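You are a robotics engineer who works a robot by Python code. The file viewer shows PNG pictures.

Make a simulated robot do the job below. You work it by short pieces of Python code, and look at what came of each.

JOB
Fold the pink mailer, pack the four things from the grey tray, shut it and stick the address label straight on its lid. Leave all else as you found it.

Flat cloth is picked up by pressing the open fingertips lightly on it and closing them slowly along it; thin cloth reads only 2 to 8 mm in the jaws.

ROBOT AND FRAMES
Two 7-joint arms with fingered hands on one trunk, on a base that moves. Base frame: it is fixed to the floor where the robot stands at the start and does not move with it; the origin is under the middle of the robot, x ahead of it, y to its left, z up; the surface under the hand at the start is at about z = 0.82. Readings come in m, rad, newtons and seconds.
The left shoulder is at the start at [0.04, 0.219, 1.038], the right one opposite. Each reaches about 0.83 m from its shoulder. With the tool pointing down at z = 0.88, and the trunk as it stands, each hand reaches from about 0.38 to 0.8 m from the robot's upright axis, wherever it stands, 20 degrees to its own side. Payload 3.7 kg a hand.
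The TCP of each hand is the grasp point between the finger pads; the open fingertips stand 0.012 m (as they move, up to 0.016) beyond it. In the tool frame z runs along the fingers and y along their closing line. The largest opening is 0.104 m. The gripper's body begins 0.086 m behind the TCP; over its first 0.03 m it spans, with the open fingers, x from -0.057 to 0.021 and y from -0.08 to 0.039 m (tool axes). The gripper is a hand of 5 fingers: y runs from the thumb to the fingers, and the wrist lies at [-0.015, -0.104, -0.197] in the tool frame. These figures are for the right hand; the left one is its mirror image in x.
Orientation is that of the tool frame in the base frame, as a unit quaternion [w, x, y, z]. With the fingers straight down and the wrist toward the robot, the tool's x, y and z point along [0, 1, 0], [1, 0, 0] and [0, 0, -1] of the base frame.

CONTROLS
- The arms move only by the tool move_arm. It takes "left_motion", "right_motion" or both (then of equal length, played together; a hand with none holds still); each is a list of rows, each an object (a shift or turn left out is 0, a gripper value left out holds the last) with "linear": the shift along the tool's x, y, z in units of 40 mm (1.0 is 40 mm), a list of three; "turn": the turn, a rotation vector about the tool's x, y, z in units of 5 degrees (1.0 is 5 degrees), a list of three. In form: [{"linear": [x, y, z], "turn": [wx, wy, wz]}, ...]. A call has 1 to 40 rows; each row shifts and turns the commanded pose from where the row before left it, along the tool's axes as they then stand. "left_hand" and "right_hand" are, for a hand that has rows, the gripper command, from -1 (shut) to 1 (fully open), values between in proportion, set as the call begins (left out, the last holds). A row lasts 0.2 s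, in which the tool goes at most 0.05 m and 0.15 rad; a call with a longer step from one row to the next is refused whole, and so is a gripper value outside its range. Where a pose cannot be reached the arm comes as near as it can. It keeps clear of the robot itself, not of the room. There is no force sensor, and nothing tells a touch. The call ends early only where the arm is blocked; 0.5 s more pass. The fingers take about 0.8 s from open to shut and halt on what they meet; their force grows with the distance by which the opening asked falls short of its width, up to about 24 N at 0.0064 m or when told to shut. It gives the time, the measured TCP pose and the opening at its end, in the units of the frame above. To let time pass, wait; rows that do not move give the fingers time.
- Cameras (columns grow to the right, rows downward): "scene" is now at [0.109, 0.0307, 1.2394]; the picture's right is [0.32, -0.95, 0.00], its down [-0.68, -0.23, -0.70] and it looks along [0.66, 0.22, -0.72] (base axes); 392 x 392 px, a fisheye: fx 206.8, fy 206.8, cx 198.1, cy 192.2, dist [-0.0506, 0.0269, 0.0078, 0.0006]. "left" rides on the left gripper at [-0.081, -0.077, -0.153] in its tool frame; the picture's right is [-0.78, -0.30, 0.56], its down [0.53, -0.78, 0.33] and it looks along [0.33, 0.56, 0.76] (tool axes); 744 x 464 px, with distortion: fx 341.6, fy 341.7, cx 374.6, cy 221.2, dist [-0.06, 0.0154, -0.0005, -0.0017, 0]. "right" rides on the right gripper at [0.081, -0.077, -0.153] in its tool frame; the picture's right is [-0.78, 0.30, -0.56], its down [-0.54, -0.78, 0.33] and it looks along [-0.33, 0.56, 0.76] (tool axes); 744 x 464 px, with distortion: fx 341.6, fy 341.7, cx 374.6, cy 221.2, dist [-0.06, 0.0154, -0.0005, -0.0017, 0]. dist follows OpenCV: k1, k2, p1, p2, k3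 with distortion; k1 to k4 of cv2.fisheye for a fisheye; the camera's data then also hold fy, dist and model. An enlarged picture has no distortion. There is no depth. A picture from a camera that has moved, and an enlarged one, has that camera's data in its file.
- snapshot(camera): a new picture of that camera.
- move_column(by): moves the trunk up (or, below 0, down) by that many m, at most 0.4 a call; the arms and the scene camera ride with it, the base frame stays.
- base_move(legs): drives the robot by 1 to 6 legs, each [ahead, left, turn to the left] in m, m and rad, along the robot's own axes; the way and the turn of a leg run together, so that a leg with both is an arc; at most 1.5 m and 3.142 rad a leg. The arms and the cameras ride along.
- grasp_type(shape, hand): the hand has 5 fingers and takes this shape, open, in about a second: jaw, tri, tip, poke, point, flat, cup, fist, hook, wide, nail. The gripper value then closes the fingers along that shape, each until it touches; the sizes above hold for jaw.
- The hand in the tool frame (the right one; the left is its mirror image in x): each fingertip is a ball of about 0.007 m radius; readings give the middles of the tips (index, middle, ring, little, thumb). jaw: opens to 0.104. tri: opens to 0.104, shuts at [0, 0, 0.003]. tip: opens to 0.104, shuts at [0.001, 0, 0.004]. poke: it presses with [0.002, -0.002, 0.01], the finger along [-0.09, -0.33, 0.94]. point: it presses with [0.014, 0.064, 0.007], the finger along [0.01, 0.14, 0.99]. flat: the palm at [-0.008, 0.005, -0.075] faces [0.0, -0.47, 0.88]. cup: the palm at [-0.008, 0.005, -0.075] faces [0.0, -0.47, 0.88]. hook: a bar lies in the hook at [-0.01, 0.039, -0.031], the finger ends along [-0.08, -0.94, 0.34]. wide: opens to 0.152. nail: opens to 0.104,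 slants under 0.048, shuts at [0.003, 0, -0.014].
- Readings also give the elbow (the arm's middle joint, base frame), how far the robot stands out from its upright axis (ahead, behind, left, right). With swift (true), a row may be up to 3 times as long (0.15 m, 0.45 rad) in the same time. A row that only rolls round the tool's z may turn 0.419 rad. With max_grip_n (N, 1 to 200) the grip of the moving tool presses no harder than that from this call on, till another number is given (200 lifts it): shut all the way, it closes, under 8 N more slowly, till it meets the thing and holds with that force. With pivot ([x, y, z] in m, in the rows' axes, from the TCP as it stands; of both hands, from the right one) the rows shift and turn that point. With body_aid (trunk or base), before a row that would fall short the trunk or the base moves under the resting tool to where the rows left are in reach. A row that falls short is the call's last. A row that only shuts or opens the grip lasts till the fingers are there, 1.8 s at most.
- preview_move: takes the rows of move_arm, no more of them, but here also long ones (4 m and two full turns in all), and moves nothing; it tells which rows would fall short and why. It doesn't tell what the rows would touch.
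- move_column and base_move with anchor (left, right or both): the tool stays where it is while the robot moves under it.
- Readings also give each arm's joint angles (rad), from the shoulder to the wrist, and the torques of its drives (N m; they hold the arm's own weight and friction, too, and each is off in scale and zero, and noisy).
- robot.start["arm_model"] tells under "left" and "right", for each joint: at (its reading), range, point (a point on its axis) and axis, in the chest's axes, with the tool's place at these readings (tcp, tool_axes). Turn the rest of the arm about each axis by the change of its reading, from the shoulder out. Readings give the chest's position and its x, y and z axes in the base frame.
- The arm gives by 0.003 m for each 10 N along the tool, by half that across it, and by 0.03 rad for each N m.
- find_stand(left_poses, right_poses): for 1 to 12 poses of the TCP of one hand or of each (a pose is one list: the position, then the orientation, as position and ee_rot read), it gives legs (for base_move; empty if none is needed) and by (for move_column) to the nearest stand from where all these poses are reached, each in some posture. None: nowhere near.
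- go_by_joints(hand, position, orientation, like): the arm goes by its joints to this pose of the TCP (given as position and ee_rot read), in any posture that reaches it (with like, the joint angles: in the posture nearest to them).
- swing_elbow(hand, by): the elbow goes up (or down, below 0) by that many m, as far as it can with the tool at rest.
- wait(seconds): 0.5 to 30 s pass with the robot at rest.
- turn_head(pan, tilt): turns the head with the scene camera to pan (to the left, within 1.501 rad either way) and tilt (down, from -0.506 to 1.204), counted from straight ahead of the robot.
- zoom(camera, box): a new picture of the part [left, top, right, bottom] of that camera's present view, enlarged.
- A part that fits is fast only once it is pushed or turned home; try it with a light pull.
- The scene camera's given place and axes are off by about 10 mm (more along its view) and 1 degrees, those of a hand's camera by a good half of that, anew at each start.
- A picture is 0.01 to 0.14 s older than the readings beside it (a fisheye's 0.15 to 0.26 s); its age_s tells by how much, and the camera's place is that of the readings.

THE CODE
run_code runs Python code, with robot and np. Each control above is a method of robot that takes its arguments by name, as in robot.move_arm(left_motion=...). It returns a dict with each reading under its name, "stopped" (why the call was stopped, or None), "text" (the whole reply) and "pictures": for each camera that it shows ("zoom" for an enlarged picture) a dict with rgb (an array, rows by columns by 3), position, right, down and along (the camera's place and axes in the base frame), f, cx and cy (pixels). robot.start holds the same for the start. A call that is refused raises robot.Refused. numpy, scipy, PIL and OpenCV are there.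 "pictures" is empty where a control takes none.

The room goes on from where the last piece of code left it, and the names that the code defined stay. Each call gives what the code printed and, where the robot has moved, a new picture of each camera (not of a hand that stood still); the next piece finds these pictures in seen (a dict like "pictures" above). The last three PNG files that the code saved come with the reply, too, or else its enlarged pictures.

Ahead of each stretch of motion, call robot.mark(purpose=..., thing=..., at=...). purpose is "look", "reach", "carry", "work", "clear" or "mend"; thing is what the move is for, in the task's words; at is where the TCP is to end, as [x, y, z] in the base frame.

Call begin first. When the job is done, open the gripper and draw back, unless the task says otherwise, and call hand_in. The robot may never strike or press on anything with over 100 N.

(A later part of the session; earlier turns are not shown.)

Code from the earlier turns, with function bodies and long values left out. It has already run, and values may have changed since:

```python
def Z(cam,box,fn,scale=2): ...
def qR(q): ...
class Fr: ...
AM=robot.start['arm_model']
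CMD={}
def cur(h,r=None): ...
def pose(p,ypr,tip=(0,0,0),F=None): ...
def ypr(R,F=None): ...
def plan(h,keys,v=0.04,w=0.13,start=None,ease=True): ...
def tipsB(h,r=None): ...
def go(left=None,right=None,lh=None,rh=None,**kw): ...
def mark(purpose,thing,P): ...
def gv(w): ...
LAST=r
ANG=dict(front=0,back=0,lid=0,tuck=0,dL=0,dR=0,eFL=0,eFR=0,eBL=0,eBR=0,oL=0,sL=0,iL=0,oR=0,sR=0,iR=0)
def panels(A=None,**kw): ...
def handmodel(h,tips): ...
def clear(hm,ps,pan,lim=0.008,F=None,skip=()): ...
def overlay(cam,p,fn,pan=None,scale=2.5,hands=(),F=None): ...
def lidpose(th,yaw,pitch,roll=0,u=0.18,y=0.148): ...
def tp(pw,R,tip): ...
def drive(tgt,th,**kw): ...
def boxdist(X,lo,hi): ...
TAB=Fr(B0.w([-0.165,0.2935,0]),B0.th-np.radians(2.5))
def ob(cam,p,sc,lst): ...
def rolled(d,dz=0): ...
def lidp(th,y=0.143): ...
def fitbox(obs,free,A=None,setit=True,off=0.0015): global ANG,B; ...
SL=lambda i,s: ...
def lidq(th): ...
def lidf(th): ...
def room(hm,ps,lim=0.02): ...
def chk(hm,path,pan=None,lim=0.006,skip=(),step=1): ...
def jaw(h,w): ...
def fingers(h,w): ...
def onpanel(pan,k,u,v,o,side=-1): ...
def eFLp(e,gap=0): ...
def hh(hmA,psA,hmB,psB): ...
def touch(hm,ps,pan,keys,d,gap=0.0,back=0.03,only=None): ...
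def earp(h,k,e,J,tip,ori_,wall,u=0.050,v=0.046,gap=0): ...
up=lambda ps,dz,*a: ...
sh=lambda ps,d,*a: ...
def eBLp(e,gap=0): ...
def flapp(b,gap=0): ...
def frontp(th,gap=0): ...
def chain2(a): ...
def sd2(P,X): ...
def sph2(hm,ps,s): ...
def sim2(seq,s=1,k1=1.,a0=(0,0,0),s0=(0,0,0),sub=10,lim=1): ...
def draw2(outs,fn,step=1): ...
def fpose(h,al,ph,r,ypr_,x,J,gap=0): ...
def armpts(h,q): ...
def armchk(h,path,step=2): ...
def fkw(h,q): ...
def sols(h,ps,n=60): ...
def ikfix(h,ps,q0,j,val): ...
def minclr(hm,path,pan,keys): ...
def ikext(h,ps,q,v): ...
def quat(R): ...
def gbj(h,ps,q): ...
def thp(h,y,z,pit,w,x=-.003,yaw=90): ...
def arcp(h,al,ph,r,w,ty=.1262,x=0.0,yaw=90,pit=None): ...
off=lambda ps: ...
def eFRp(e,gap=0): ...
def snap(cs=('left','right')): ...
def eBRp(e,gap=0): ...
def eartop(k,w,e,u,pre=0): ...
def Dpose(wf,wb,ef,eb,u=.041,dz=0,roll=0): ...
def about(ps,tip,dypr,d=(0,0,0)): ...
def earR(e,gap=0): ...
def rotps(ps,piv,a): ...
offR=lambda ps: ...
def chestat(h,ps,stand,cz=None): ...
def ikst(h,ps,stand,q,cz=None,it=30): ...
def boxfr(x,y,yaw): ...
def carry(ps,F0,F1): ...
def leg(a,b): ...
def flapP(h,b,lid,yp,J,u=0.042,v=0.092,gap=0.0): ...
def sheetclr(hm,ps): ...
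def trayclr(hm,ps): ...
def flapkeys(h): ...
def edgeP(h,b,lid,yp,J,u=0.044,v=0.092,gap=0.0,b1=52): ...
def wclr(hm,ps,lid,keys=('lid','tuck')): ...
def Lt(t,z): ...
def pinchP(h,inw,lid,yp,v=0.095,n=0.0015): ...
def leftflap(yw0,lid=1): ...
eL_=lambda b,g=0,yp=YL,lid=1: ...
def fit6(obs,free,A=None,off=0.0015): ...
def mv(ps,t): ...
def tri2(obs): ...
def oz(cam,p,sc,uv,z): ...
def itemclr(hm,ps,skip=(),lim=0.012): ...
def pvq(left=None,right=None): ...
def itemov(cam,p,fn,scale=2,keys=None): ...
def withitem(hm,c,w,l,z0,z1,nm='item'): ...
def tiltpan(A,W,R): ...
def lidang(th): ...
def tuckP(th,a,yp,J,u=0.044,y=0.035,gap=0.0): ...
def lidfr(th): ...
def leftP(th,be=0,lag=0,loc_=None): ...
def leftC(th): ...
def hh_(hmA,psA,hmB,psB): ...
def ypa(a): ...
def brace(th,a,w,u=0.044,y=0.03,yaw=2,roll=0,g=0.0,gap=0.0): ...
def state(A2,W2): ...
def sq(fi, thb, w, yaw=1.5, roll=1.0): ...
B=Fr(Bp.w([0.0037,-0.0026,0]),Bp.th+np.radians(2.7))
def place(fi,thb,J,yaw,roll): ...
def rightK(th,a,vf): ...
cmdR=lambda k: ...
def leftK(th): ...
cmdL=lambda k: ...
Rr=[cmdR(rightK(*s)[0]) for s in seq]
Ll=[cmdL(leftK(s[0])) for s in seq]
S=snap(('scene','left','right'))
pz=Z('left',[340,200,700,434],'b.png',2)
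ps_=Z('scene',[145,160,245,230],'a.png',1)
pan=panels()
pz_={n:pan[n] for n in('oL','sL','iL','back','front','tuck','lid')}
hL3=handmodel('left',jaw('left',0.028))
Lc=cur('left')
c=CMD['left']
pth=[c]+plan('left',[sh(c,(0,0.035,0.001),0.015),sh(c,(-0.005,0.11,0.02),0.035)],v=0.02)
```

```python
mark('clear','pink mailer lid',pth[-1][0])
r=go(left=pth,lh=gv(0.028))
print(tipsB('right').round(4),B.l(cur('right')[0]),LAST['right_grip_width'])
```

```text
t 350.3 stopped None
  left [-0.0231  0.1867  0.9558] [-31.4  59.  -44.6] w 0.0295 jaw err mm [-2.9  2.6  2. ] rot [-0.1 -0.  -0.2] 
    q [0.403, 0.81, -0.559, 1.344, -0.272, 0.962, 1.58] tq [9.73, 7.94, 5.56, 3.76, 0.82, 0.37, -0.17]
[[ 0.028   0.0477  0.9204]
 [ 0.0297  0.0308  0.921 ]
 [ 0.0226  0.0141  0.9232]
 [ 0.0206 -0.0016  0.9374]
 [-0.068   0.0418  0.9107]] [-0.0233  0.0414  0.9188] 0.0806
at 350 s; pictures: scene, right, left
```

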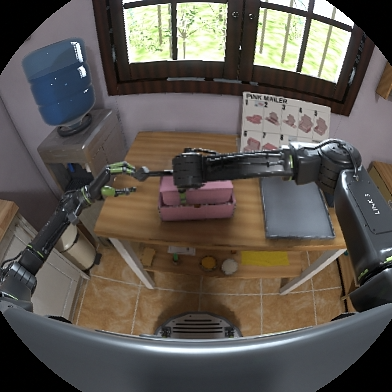

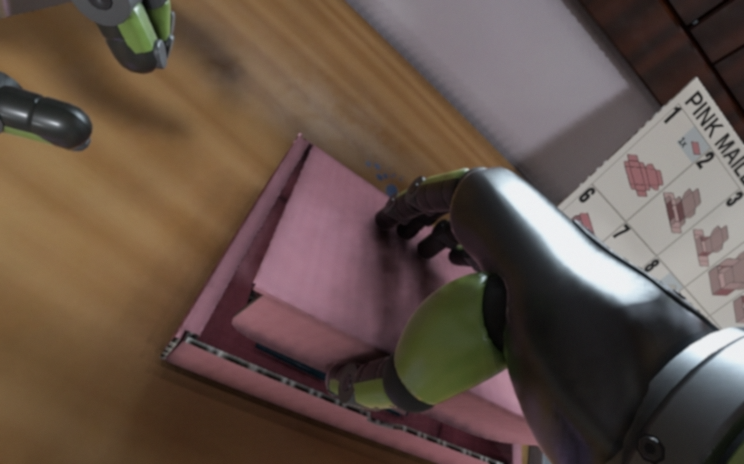

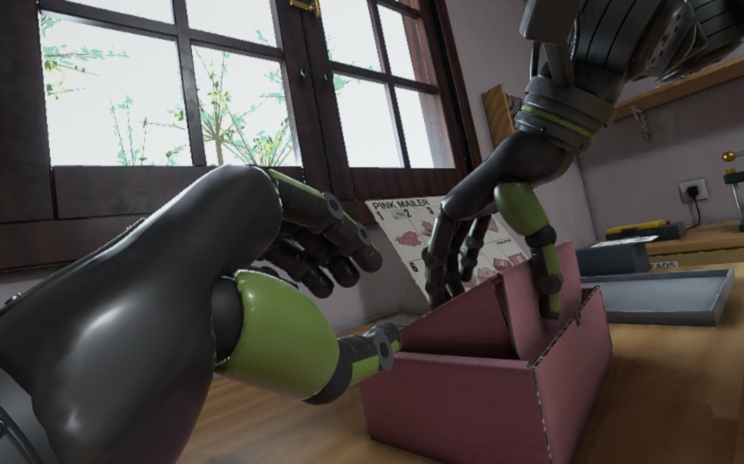

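```python
ANG.update(dL=105)
S=snap(('scene','left','right'))
pz=Z('left',[340,160,640,400],'b.png',2)
overlay('right',S['right'],'c.png',scale=2)
ps_=Z('scene',[145,160,245,230],'a.png',1);overlay('scene',ps_,'a.png',scale=2.5)
```

```text
at 350 s; pictures: b.png, c.png, a.png
```

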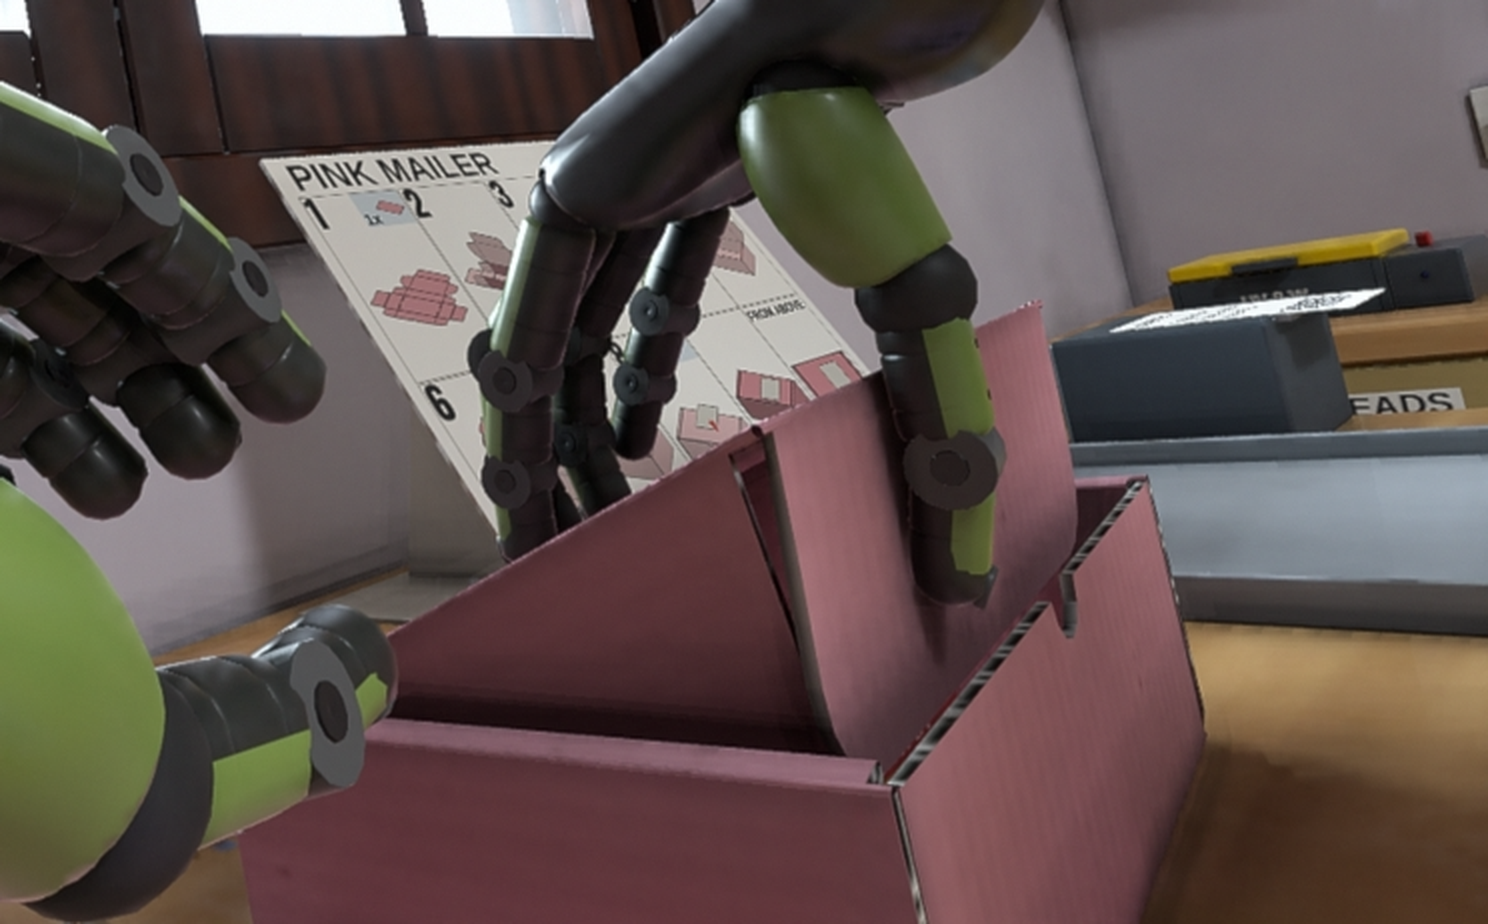

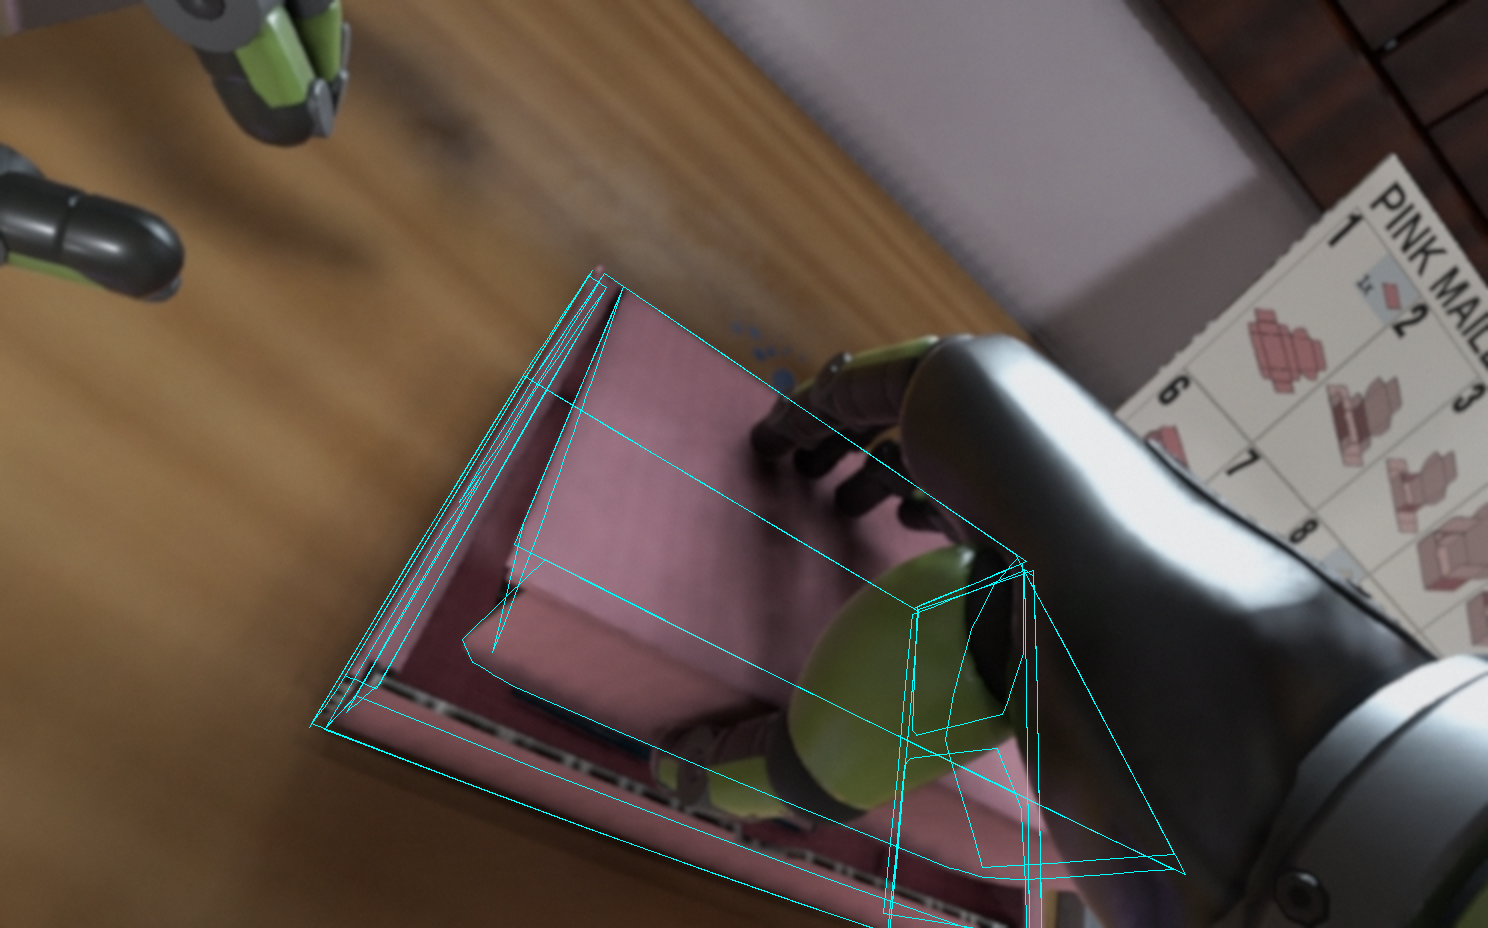

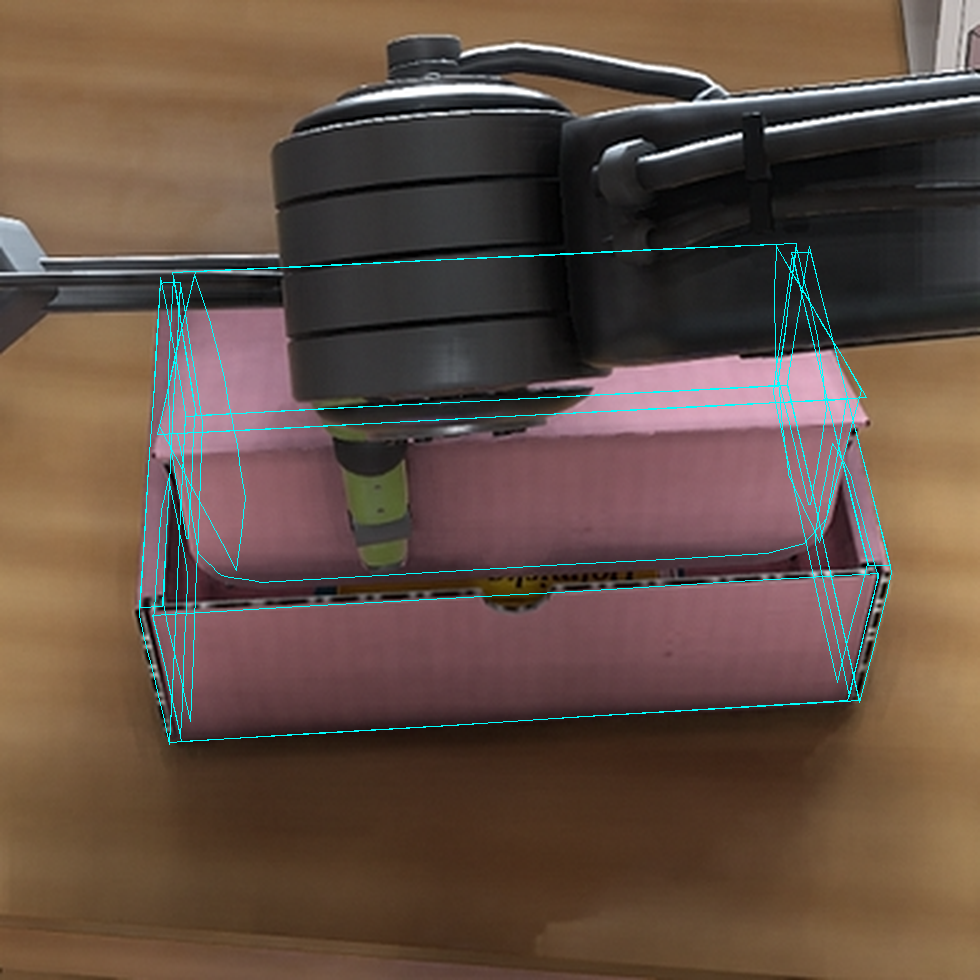

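```python
obs=ob('scene',ps_,2.5,[((151,455),'lid',(.143,.105,-.0015)),((870,421),'lid',(.143,-.105,-.0015)),
 ((135,610),'oL',(.0725,-.075,-.0015)),((891,572),'oR',(.0725,-.075,-.0015)),((167,741),'oL',(0,-.075,-.0015)),((862,704),'oR',(0,-.075,-.0015))])
obs+=ob('left',pz,2,[((1205,735),'oR',(0,-.075,0)),((1148,477),'oR',(.0725,-.075,-.0015)),((893,790),'oL',(.0725,-.075,-.0015)),((755,430),'lid',(.143,.105,0)),((1040,301),'lid',(.143,-.105,-.0015)),((838,748),'tuck',(.052,.099,0))])
obs+=ob('right',S['right'],2,[((506,573),'lid',(.143,.105,-.0015)),((600,267),'oL',(.0725,.075,-.0015)),((465,642),'tuck',(.052,.099,-.0015))])
A_=dict(ANG)
A2,W2,R2=fit6(obs,['x','y','th','rx','ry','z','lid','tuck'],A_)
state(A2,W2)
A3,W3,R3=fit6(obs,['x','y','th','lid','tuck','back'],A_)
state(A3,W3)
```

```text
{'x': 0.6, 'y': -0.1, 'th': -0.4, 'rx': 0.4, 'ry': -2.0, 'z': 3.7, 'lid': 71.4, 'tuck': 110.6} res [2.5 0.3 1.7 3.1 1.4 0.8 1.4 1.8 1.2 2.  3.2 3.2 0.6 2.5 3.2]
FL [-0.0726  0.1173  0.8243]
FR [-0.0741 -0.1166  0.8229]
BL [0.0753 0.1164 0.8295]
BR [ 0.0739 -0.1176  0.8281]
hinge [ 0.0758 -0.001   0.9008]
lid front [-0.0589 -0.0005  0.9486]
tuck tip [-0.0577 -0.0001  0.8816]
theta rel 21.555212626991818 ZM 0.8225
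left lid [[0.1142, 0.1763, 0.0362], [0.0979, 0.1829, 0.0366], [0.082, 0.1903, 0.0371], [0.0717, 0.2059, 0.0411], [0.1145, 0.1903, -0.0048]]
right lid [[0.0518, 0.0486, 0.0021], [0.0503, 0.0316, 0.0033], [0.0577, 0.015, 0.0032]]
right tuck [[0.038, 0.042, 0.01]]
{'x': 0.8, 'y': -0.8, 'th': -0.7, 'lid': 64.1, 'tuck': 115.3, 'back': 93.1} res [1.8 0.6 0.1 1.9 0.7 0.8 1.4 0.3 2.6 1.  0.7 3.7 1.5 1.8 3.1]
FL [-0.0718  0.117   0.8225]
FR [-0.0745 -0.1169  0.8225]
BL [0.0761 0.1153 0.8225]
BR [ 0.0735 -0.1186  0.8225]
hinge [ 0.071  -0.0016  0.8944]
lid front [-0.0608 -0.0001  0.9499]
tuck tip [-0.058  -0.0001  0.883 ]
theta rel 28.918051685322013 ZM 0.8225
left lid [[0.1155, 0.176, 0.038], [0.0992, 0.1827, 0.0393], [0.0834, 0.1902, 0.0407], [0.0735, 0.2058, 0.0454], [0.1135, 0.1901, -0.0029]]
right lid [[0.0502, 0.0488, 0.0071], [0.0487, 0.0319, 0.0083], [0.0559, 0.0152, 0.0077]]
right tuck [[0.0389, 0.0418, 0.0093]]
at 350 s; pictures: none, as the robot has not moved
```

```python
B=Fr(B.w([0.0008,-0.0008,0]),B.th+np.radians(-0.7));ANG.update(back=92,tuck=100,dL=105,dR=100)
ANG['lid']=lidang(22.8)
J9=jaw('right',0.093);h9=handmodel('right',J9);ya=ypr(CMD['right'][1])
def fingK(th,v,pitch,dz,y=0.031):
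    pan=panels(lid=lidang(th));p=onpanel(pan,'lid',v,y,0.0085);return pose(p+[0,0,dz],(ya[0],pitch,0.5),J9[1])
c=CMD['right'];print(B.l(c[0]+c[1]@J9[1]),ya,onpanel(panels(),'lid',0.043,0.031,0.0085))
keys=[fingK(23,0.052,7,-0.001),fingK(23.5,0.075,7,0.0),fingK(23,0.098,7,0.0),fingK(20,0.108,7,-0.002),fingK(13,0.11,7,-0.004),fingK(6,0.11,7,-0.005),fingK(1.5,0.11,7,-0.0055),fingK(-1,0.11,7,-0.006)]
for k,th in zip(keys,[23,23,23,20,13,6,1.5,-1]):
    pan=panels(lid=lidang(th),tuck=90+max(th,0)*0.35)
    print(th,B.l(k[0]).round(4),B.l(k[0]+k[1]@J9[4]).round(4),clear(h9,k,{n:pan[n] for n in('tuck','front')},lim=0.012))
print(pvq(right=keys))
```

```text
[0.0292 0.0289 0.9124] [-0.302   4.7829  1.1443] [0.0351 0.031  0.919 ]
23 [-0.0266  0.0422  0.9195] [-0.0804  0.0425  0.9104] thumb/tuck:1 thumbM/tuck:4 thumbP/tuck:6 thumb/front:8
23 [-0.0475  0.0422  0.9301] [-0.1013  0.0425  0.921 ] 
23 [-0.069   0.0422  0.9385] [-0.1228  0.0425  0.9294] 
20 [-0.0807  0.0422  0.9353] [-0.1345  0.0425  0.9262] 
13 [-0.0874  0.0422  0.9214] [-0.1412  0.0425  0.9123] 
6 [-0.0906  0.0422  0.9073] [-0.1444  0.0425  0.8982] 
1.5 [-0.0918  0.0422  0.8983] [-0.1456  0.0425  0.8891] 
-1 [-0.0922  0.0422  0.893 ] [-0.146   0.0425  0.8838] 
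every row is in reach
at 350 s; pictures: scene
```

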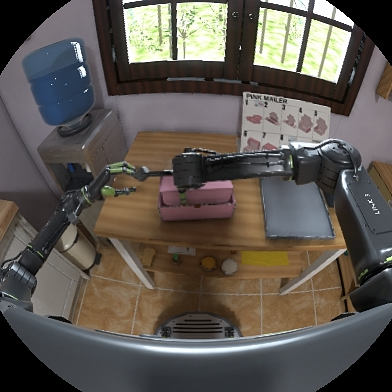

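```python
pth=[CMD['right']]+keys[:6]
mark('work','pink mailer lid',keys[-1][0])
r=go(right=pth,rh=gv(0.093))
print(tipsB('right').round(4))
```

```text
t 352.4 stopped None
  right [-0.0905  0.0419  0.909 ] [-0.2  7.1  0.7] w 0.0921 jaw err mm [ 0.2 -0.4  1.7] rot [ 0.2 -0.1  0.2] 
    q [1.482, 0.206, -1.82, 1.913, 0.623, -1.477, 1.81] tq [12.32, -1.44, 6.14, 1.24, -0.24, 0.27, 0.13]
[[-0.0366  0.0482  0.9114]
 [-0.0354  0.031   0.913 ]
 [-0.0372  0.014   0.9153]
 [-0.0404 -0.0001  0.932 ]
 [-0.1446  0.0424  0.8995]]
at 352 s; pictures: scene, right
```

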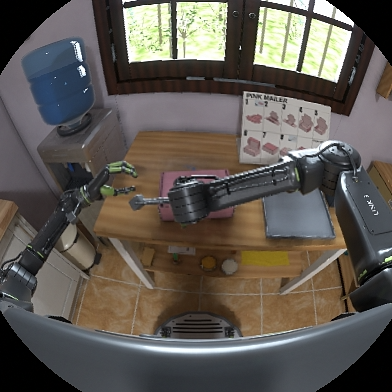

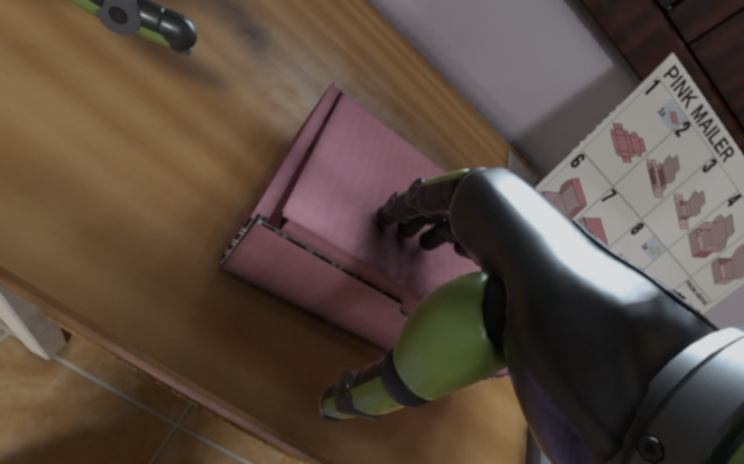

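```python
ANG.update(lid=lidang(6),tuck=92)
S=snap(('scene','left','right'))
pz=Z('left',[340,200,640,440],'b.png',2)
overlay('right',S['right'],'c.png',scale=2)
ps_=Z('scene',[145,160,245,230],'a.png',1);overlay('scene',ps_,'a.png',scale=2.5)
```

```text
at 352 s; pictures: b.png, c.png, a.png
```

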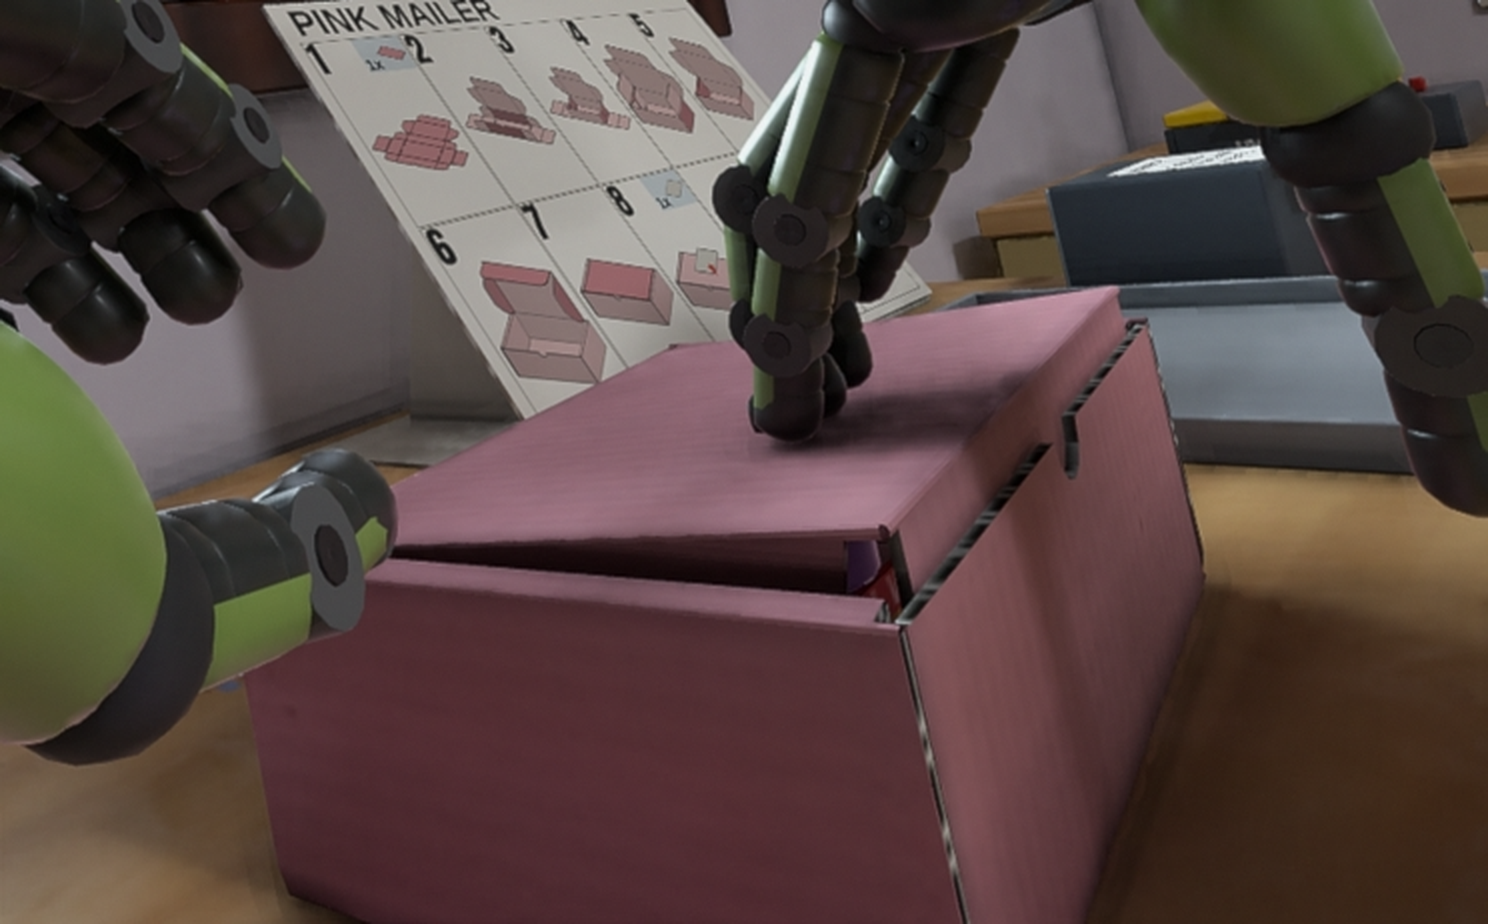

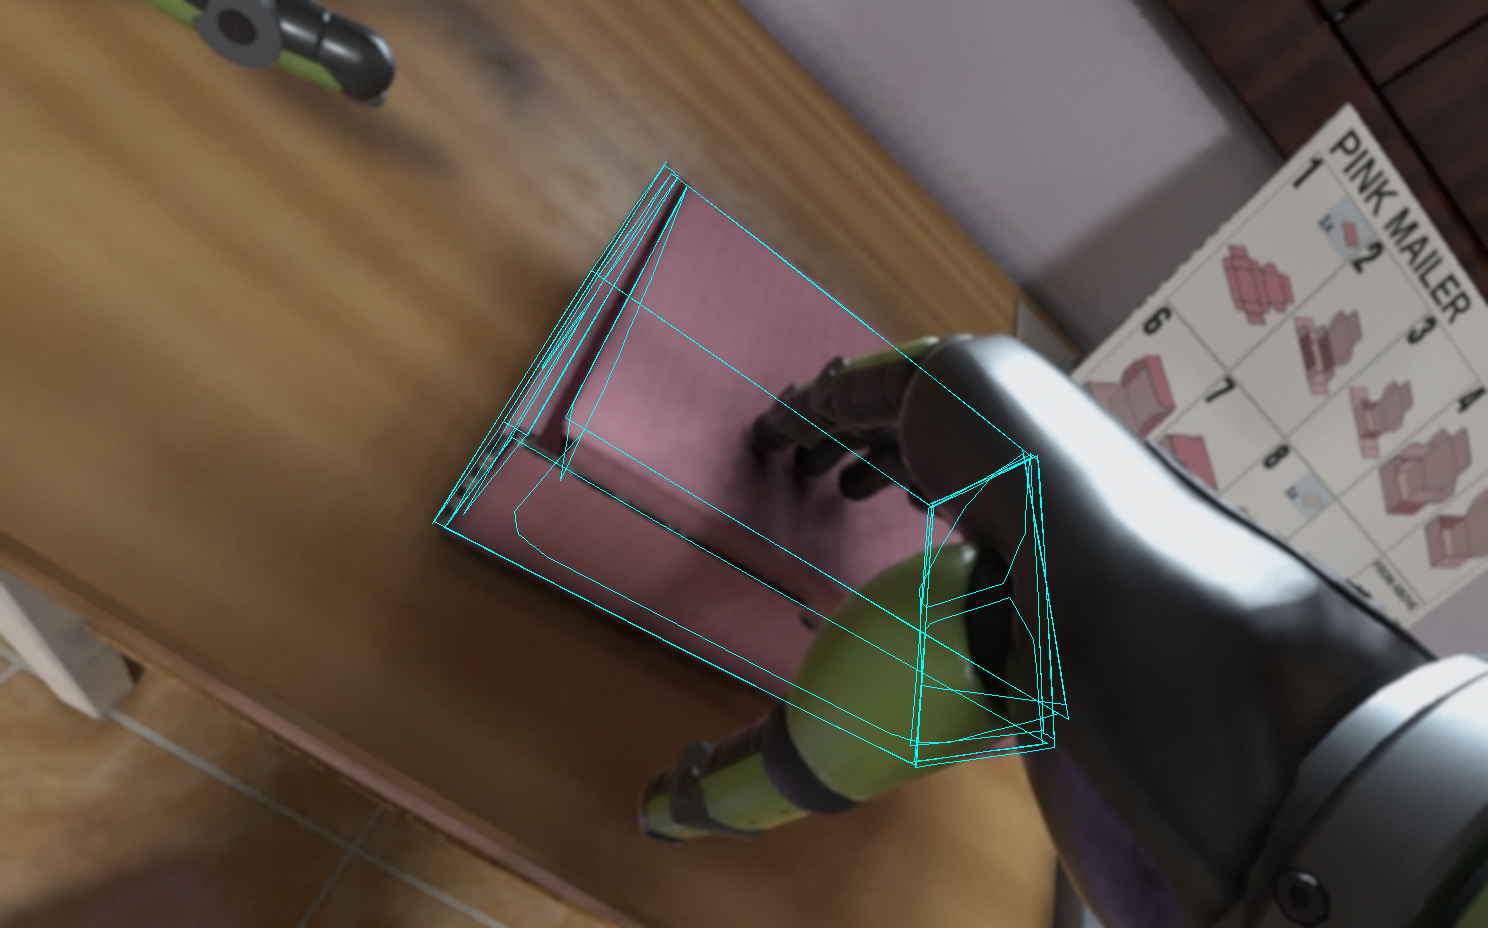

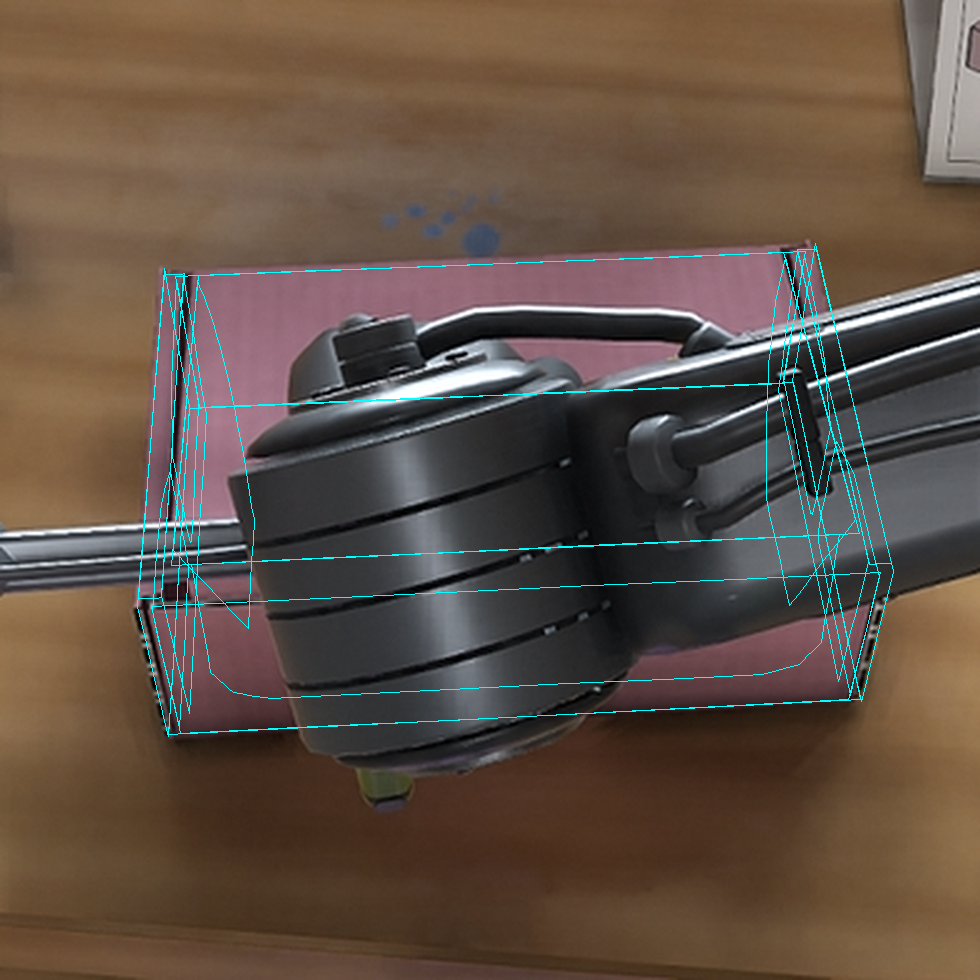

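```python
r=go(right=[keys[6],up(keys[7],0.001),keys[7]])
print(tipsB('right').round(4))
```

```text
t 353.4 stopped None
  right [-0.0914  0.0445  0.897 ] [-0.3  7.6  0.6] w 0.0912 jaw err mm [0.9 2.2 4. ] rot [ 0.1 -0.6 -0. ] 
    q [1.454, 0.199, -1.84, 1.899, 0.583, -1.471, 1.822] tq [10.28, -0.86, 4.6, 0.97, 0.42, 0.28, 0.12]
[[-0.0375  0.0506  0.8999]
 [-0.0386  0.0344  0.9008]
 [-0.0383  0.0165  0.9038]
 [-0.0417  0.0024  0.9205]
 [-0.1454  0.0451  0.8871]]
at 353 s; pictures: scene, right
```

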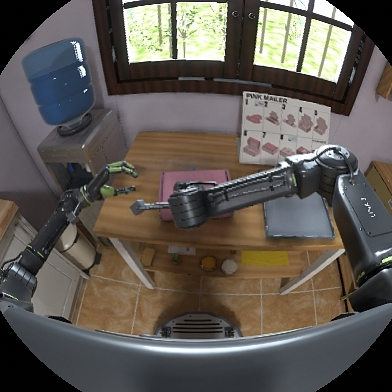

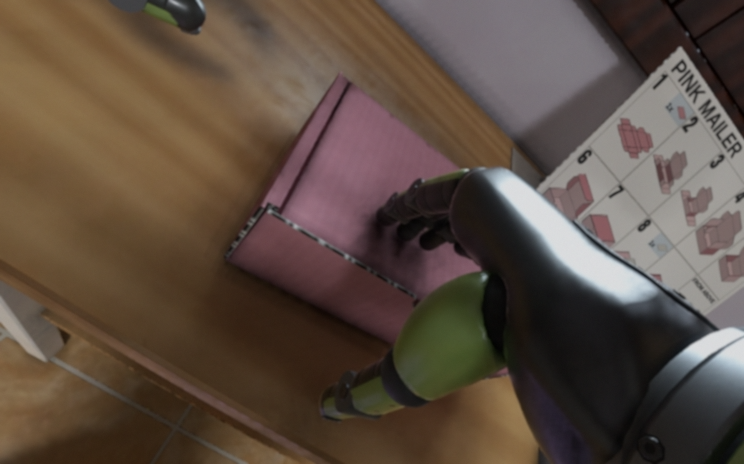

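```python
S=snap(('scene','left','right'))
pz=Z('left',[340,220,640,440],'a.png',2)
pl1=Z('left',[560,205,680,290],'b.png',2)
ps1=Z('scene',[315,160,375,220],'c.png',2.5)
```

```text
at 353 s; pictures: a.png, b.png, c.png
```

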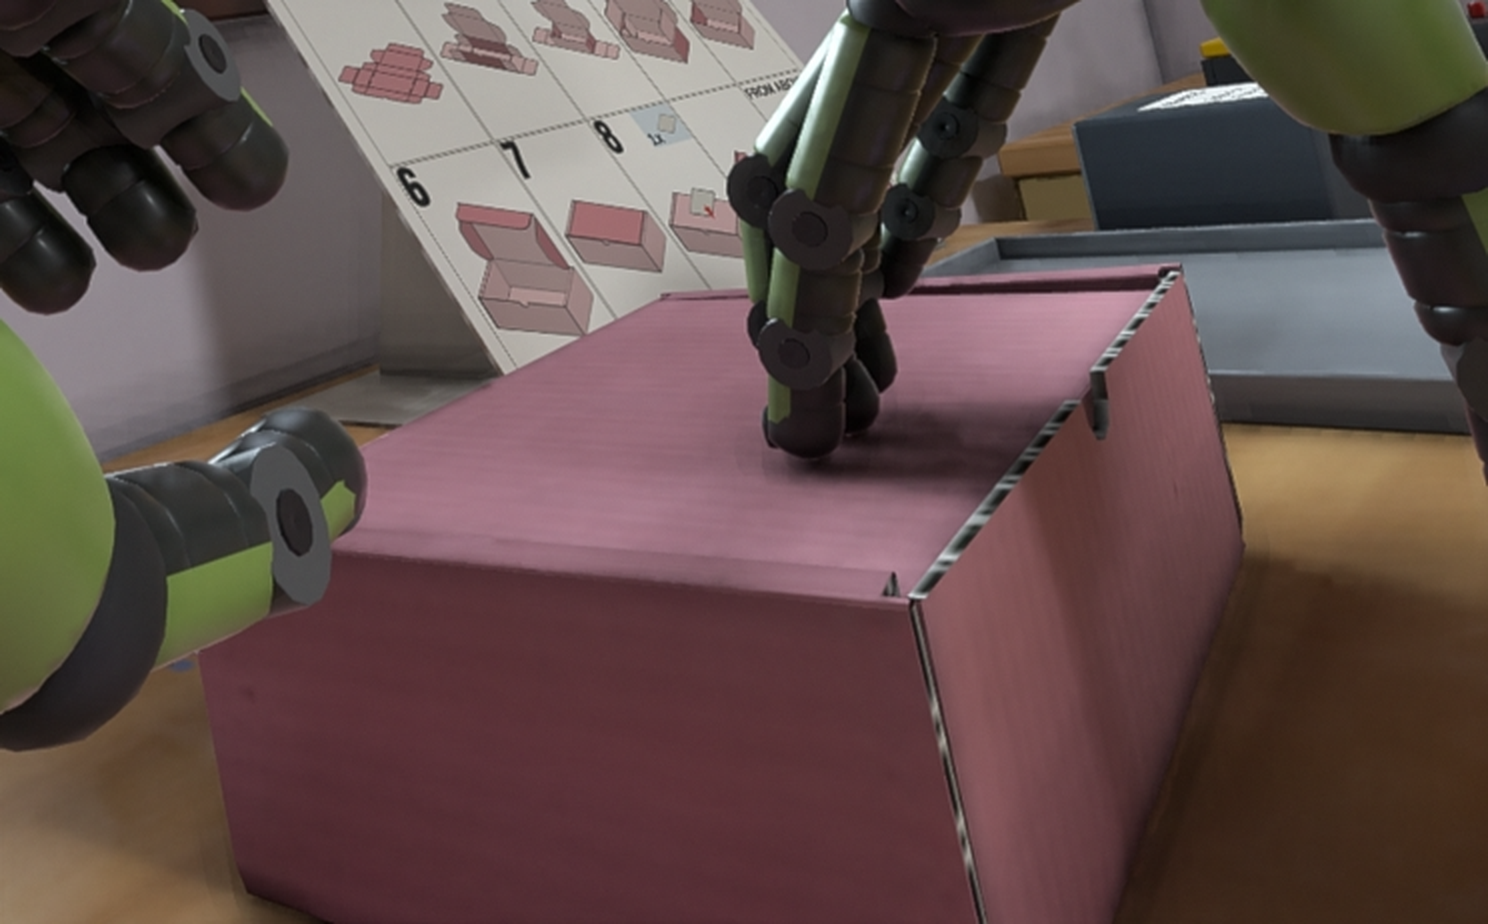

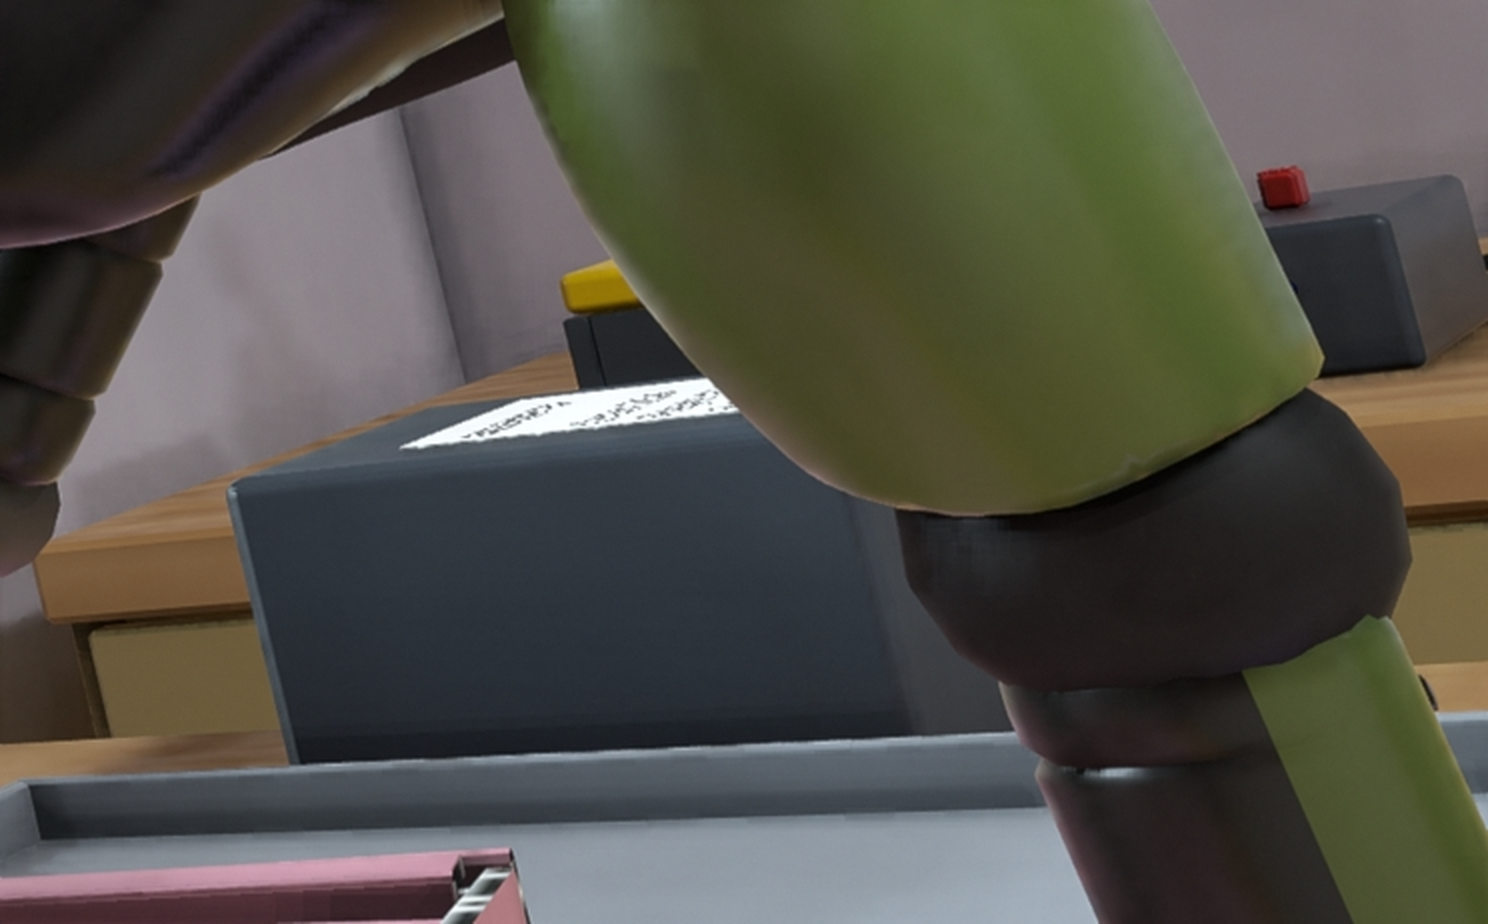

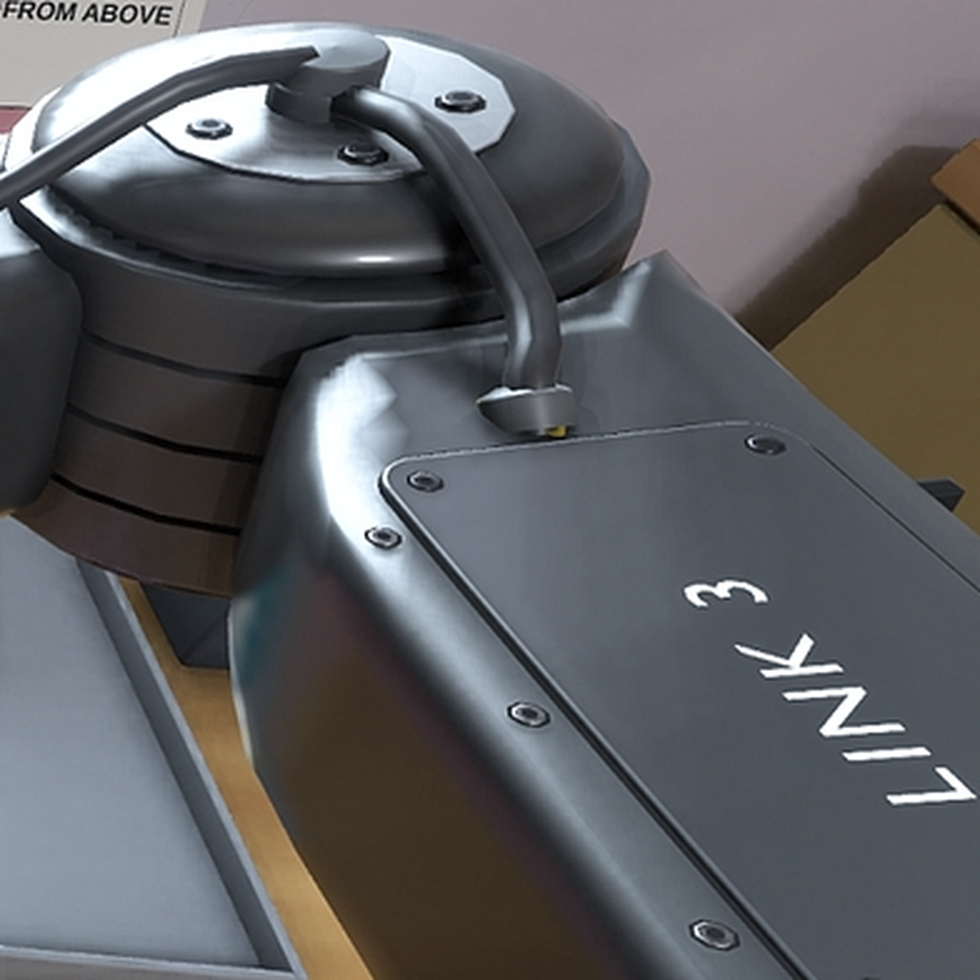

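```python
sc=S['scene']
for uv in [(1002,541),(1043,541),(1072,608),(1031,610),(968,545),(1050,532)]:
    print(uv,TAB.l(oz('scene',sc,3,uv,0.899)).round(4))
print('box',TAB.l(B.w([0,0,0])),np.degrees(B.th-TAB.th))
print(LAST['chest_position'] if 'chest_position' in LAST else [k for k in LAST])
```

```text
(1002, 541) [ 0.2434 -0.8739  0.899 ]
(1043, 541) [ 0.2532 -0.9561  0.899 ]
(1072, 608) [ 0.1341 -0.9501  0.899 ]
(1031, 610) [ 0.127 -0.872  0.899]
(968, 545) [ 0.2288 -0.8097  0.899 ]
(1050, 532) [ 0.2742 -0.9816  0.899 ]
box [ 0.1618 -0.3362  0.    ] 7.970667337479575
['stopped', 'text', 'time_s', 'left_position', 'left_ee_rot', 'left_grip_width', 'left_shape', 'left_fingertips', 'left_joint angles', 'left_joint torques', 'left_elbow', 'right_position', 'right_ee_rot', 'right_grip_width', 'right_shape', 'right_fingertips', 'right_joint angles', 'right_joint torques', 'right_elbow', "right joints allow a turn about the tool's z of", 'trunk travel left (down, up)', 'robot x, y, heading', 'stands out', 'chest position', 'chest axes', 'head pan, tilt', 'pictures']
at 353 s; pictures: none, as the robot has not moved
```

```python
print(LAST['robot x, y, heading'],LAST['trunk travel left (down, up)'],LAST['chest position'],LAST['right_joint angles'])
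hS=handmodel('right',jaw('right',0.0));h4=handmodel('right',jaw('right',0.035))
for gam in (-25,0,25,50):
  for pit in (65,80):
    kp=pose((0.146,-0.915,0.899),(1+gam,pit,0),F=TAB);kq=pose((-0.042,-0.013,0.912),(gam,pit,0))
    print('gam',gam,'pit',pit,'pick',room(h4,kp,0.04),'tray %.0f'%(trayclr(h4,kp)*1000),'| place',room(hS,kq,0.04))
    for nm,k in(('pick',kp),('place',kq)):
        Sx=sols('right',k,25);rg=np.array(AM['right']['range'])
        Sx=sorted(Sx,key=lambda q:-np.minimum(q-rg[:,0],rg[:,1]-q).min())
        seen_=set()
        for q in Sx:
            key=(q[5]>0,q[4]>0)
            if key in seen_: continue
            seen_.add(key);print('    ',nm,q.round(2),'mg %.2f'%np.minimum(q-rg[:,0],rg[:,1]-q).min(),'el',TAB.l(armpts('right',q)[3]).round(2))
```

```text
[-0.1024, 0.1663, 0.412] [-0.433, 0.039] [-0.0996, 0.1686, 1.1937] [1.454, 0.199, -1.84, 1.899, 0.583, -1.471, 1.822]
gam -25 pit 65 pick  wrist/table:36 tray 12 | place 
     pick [-0.24  0.76  0.06  1.53  1.56  0.61 -0.78] mg 0.91 el [-0.35 -0.82  0.97]
     pick [-0.24  0.79  0.04  1.53 -1.56 -0.63  2.36] mg 0.64 el [-0.34 -0.83  0.97]
     pick [ 0.01  0.17  0.69  1.53 -0.84  0.23  0.99] mg 0.57 el [-0.3  -0.67  0.88]
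     pick [ 0.33 -0.08  1.13  1.53  1.55 -0.64 -1.8 ] mg 0.33 el [-0.22 -0.59  0.9 ]
     place [ 0.4   0.01 -1.17  1.47 -1.4  -1.53  1.53] mg 0.42 el [-0.2  -0.58  0.9 ]
     place [ 0.26 -0.06 -0.99  1.47  1.56  1.36 -1.62] mg 0.34 el [-0.24 -0.56  0.89]
gam -25 pit 80 pick  wrist/table:-9 tray -25 | place  wrist/table:20
     pick [-0.11  0.59  0.1   1.27  0.92  0.8  -0.32] mg 0.99 el [-0.32 -0.78  0.93]
     pick [ 0.08  0.17  0.7   1.27 -0.27  0.64  0.39] mg 0.57 el [-0.28 -0.67  0.89]
     pick [ 0.03  0.98 -0.6   1.27 -1.55 -1.22  2.66] mg 0.34 el [-0.29 -0.86  1.01]
     pick [ 0.58 -0.08  1.53  1.27  1.7  -1.11 -2.23] mg 0.32 el [-0.15 -0.58  0.93]
     place [ 0.38 -0.02 -1.16  1.25 -1.71 -1.54  1.75] mg 0.38 el [-0.2  -0.57  0.9 ]
     place [ 0.18 -0.15 -0.83  1.25  1.08  1.3  -1.32] mg 0.25 el [-0.26 -0.54  0.89]
gam 0 pit 65 pick  tray 38 | place 
     pick [-0.05  1.24 -0.61  1.26  1.29  0.92  0.09] mg 1.08 el [-0.29 -0.9   1.08]
     pick [ 0.19  0.27  0.99  1.26 -1.35  0.96  1.45] mg 0.67 el [-0.25 -0.7   0.9 ]
     pick [ 0.2   0.27  0.99  1.26  1.79 -0.96 -1.69] mg 0.67 el [-0.25 -0.7   0.9 ]
     pick [-0.25  0.98 -0.02  1.26 -2.4  -0.67 -2.83] mg 0.17 el [-0.33 -0.87  1.02]
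     place [ 0.47  0.35 -1.29  1.74  1.88  1.2  -1.46] mg 0.75 el [-0.18 -0.68  0.92]
     place [ 0.42  0.33 -1.23  1.74 -1.29 -1.15  1.67] mg 0.73 el [-0.19 -0.68  0.92]
gam 0 pit 80 pick  wrist/table:-3 tray 9 | place  wrist/table:20
     pick [-0.05  0.76  0.04  0.98  0.42  0.98  0.45] mg 0.95 el [-0.3  -0.82  0.96]
     pick [ 0.07  0.47  0.59  0.98 -0.4   0.98  0.84] mg 0.87 el [-0.28 -0.75  0.92]
     pick [ 0.43  0.23  1.31  0.98  1.78 -1.33 -1.99] mg 0.63 el [-0.19 -0.68  0.92]
     pick [-0.01  0.94 -0.34  0.98 -2.28 -1.1  -2.87] mg 0.13 el [-0.29 -0.85  1.  ]
     place [ 0.39  0.28 -1.23  1.51  1.44  1.21 -1.17] mg 0.68 el [-0.2  -0.66  0.91]
     place [ 0.34  0.26 -1.16  1.51 -1.76 -1.15  1.98] mg 0.66 el [-0.21 -0.66  0.9 ]
gam 25 pit 65 pick  wrist/table:29 tray 66 | place 
     pick [ 0.61  1.14 -1.41  0.63 -2.22 -1.37 -2.39] mg 0.59 el [-0.22 -0.88  1.07]
     pick [ 0.23  0.98 -0.27  0.62  0.05  1.25  1.  ] mg 0.59 el [-0.25 -0.86  1.02]
     pick [ 0.39  0.63  0.88  0.63  1.87 -1.47 -1.82] mg 0.54 el [-0.21 -0.79  0.97]
     place [ 0.16  0.38 -0.74  1.78  1.43  0.3  -1.08] mg 0.73 el [-0.26 -0.7   0.9 ]
     place [ 0.54  0.59 -1.29  1.78 -1.4  -0.73  2.07] mg 0.73 el [-0.17 -0.75  0.96]
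     place [-0.01  0.14 -0.45  1.78 -0.28  0.07  0.41] mg 0.54 el [-0.31 -0.64  0.88]
     place [-0.07 -0.04 -0.27  1.78  1.78 -0.24 -1.8 ] mg 0.36 el [-0.33 -0.59  0.88]
gam 25 pit 80 pick  wrist/table:-19 tray 60 | place  wrist/table:-2
     place [ 0.31  0.43 -1.01  1.55  1.01  0.76 -0.57] mg 0.83 el [-0.22 -0.71  0.92]
     place [ 0.57  0.52 -1.4   1.55 -1.79 -1.01  2.44] mg 0.56 el [-0.16 -0.73  0.96]
     place [-0.02  0.02 -0.34  1.55 -0.27  0.54  0.31] mg 0.42 el [-0.31 -0.6   0.88]
     place [-0.07 -0.29  0.    1.55  2.17 -0.74 -2.36] mg 0.11 el [-0.34 -0.51  0.89]
gam 50 pit 65 pick  wrist/table:30 tray 69 | place  wrist/table:28
     place [ 0.45  0.59 -0.93  1.59  0.22  0.38  0.49] mg 0.92 el [-0.19 -0.76  0.95]
     place [ 0.12  0.06 -0.15  1.59  1.82 -0.78 -1.6 ] mg 0.47 el [-0.27 -0.62  0.88]
     place [ 0.55  0.64 -1.1   1.59 -2.59 -0.42 -2.9 ] mg 0.10 el [-0.17 -0.77  0.97]
gam 50 pit 80 pick  wrist/table:-16 tray 63 | place  wrist/table:-29
     place [ 0.49  0.52 -1.06  1.36  0.47  0.81  0.26] mg 0.92 el [-0.18 -0.73  0.95]
     place [ 0.21  0.25 -0.46  1.36 -0.4   0.79  0.82] mg 0.65 el [-0.24 -0.67  0.9 ]
     place [ 0.14 -0.1   0.01  1.36  2.08 -1.05 -1.97] mg 0.31 el [-0.27 -0.57  0.88]
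     place [ 0.52  0.53 -1.12  1.36 -2.6  -0.82 -2.92] mg 0.08 el [-0.17 -0.74  0.95]
at 353 s; pictures: none, as the robot has not moved
```

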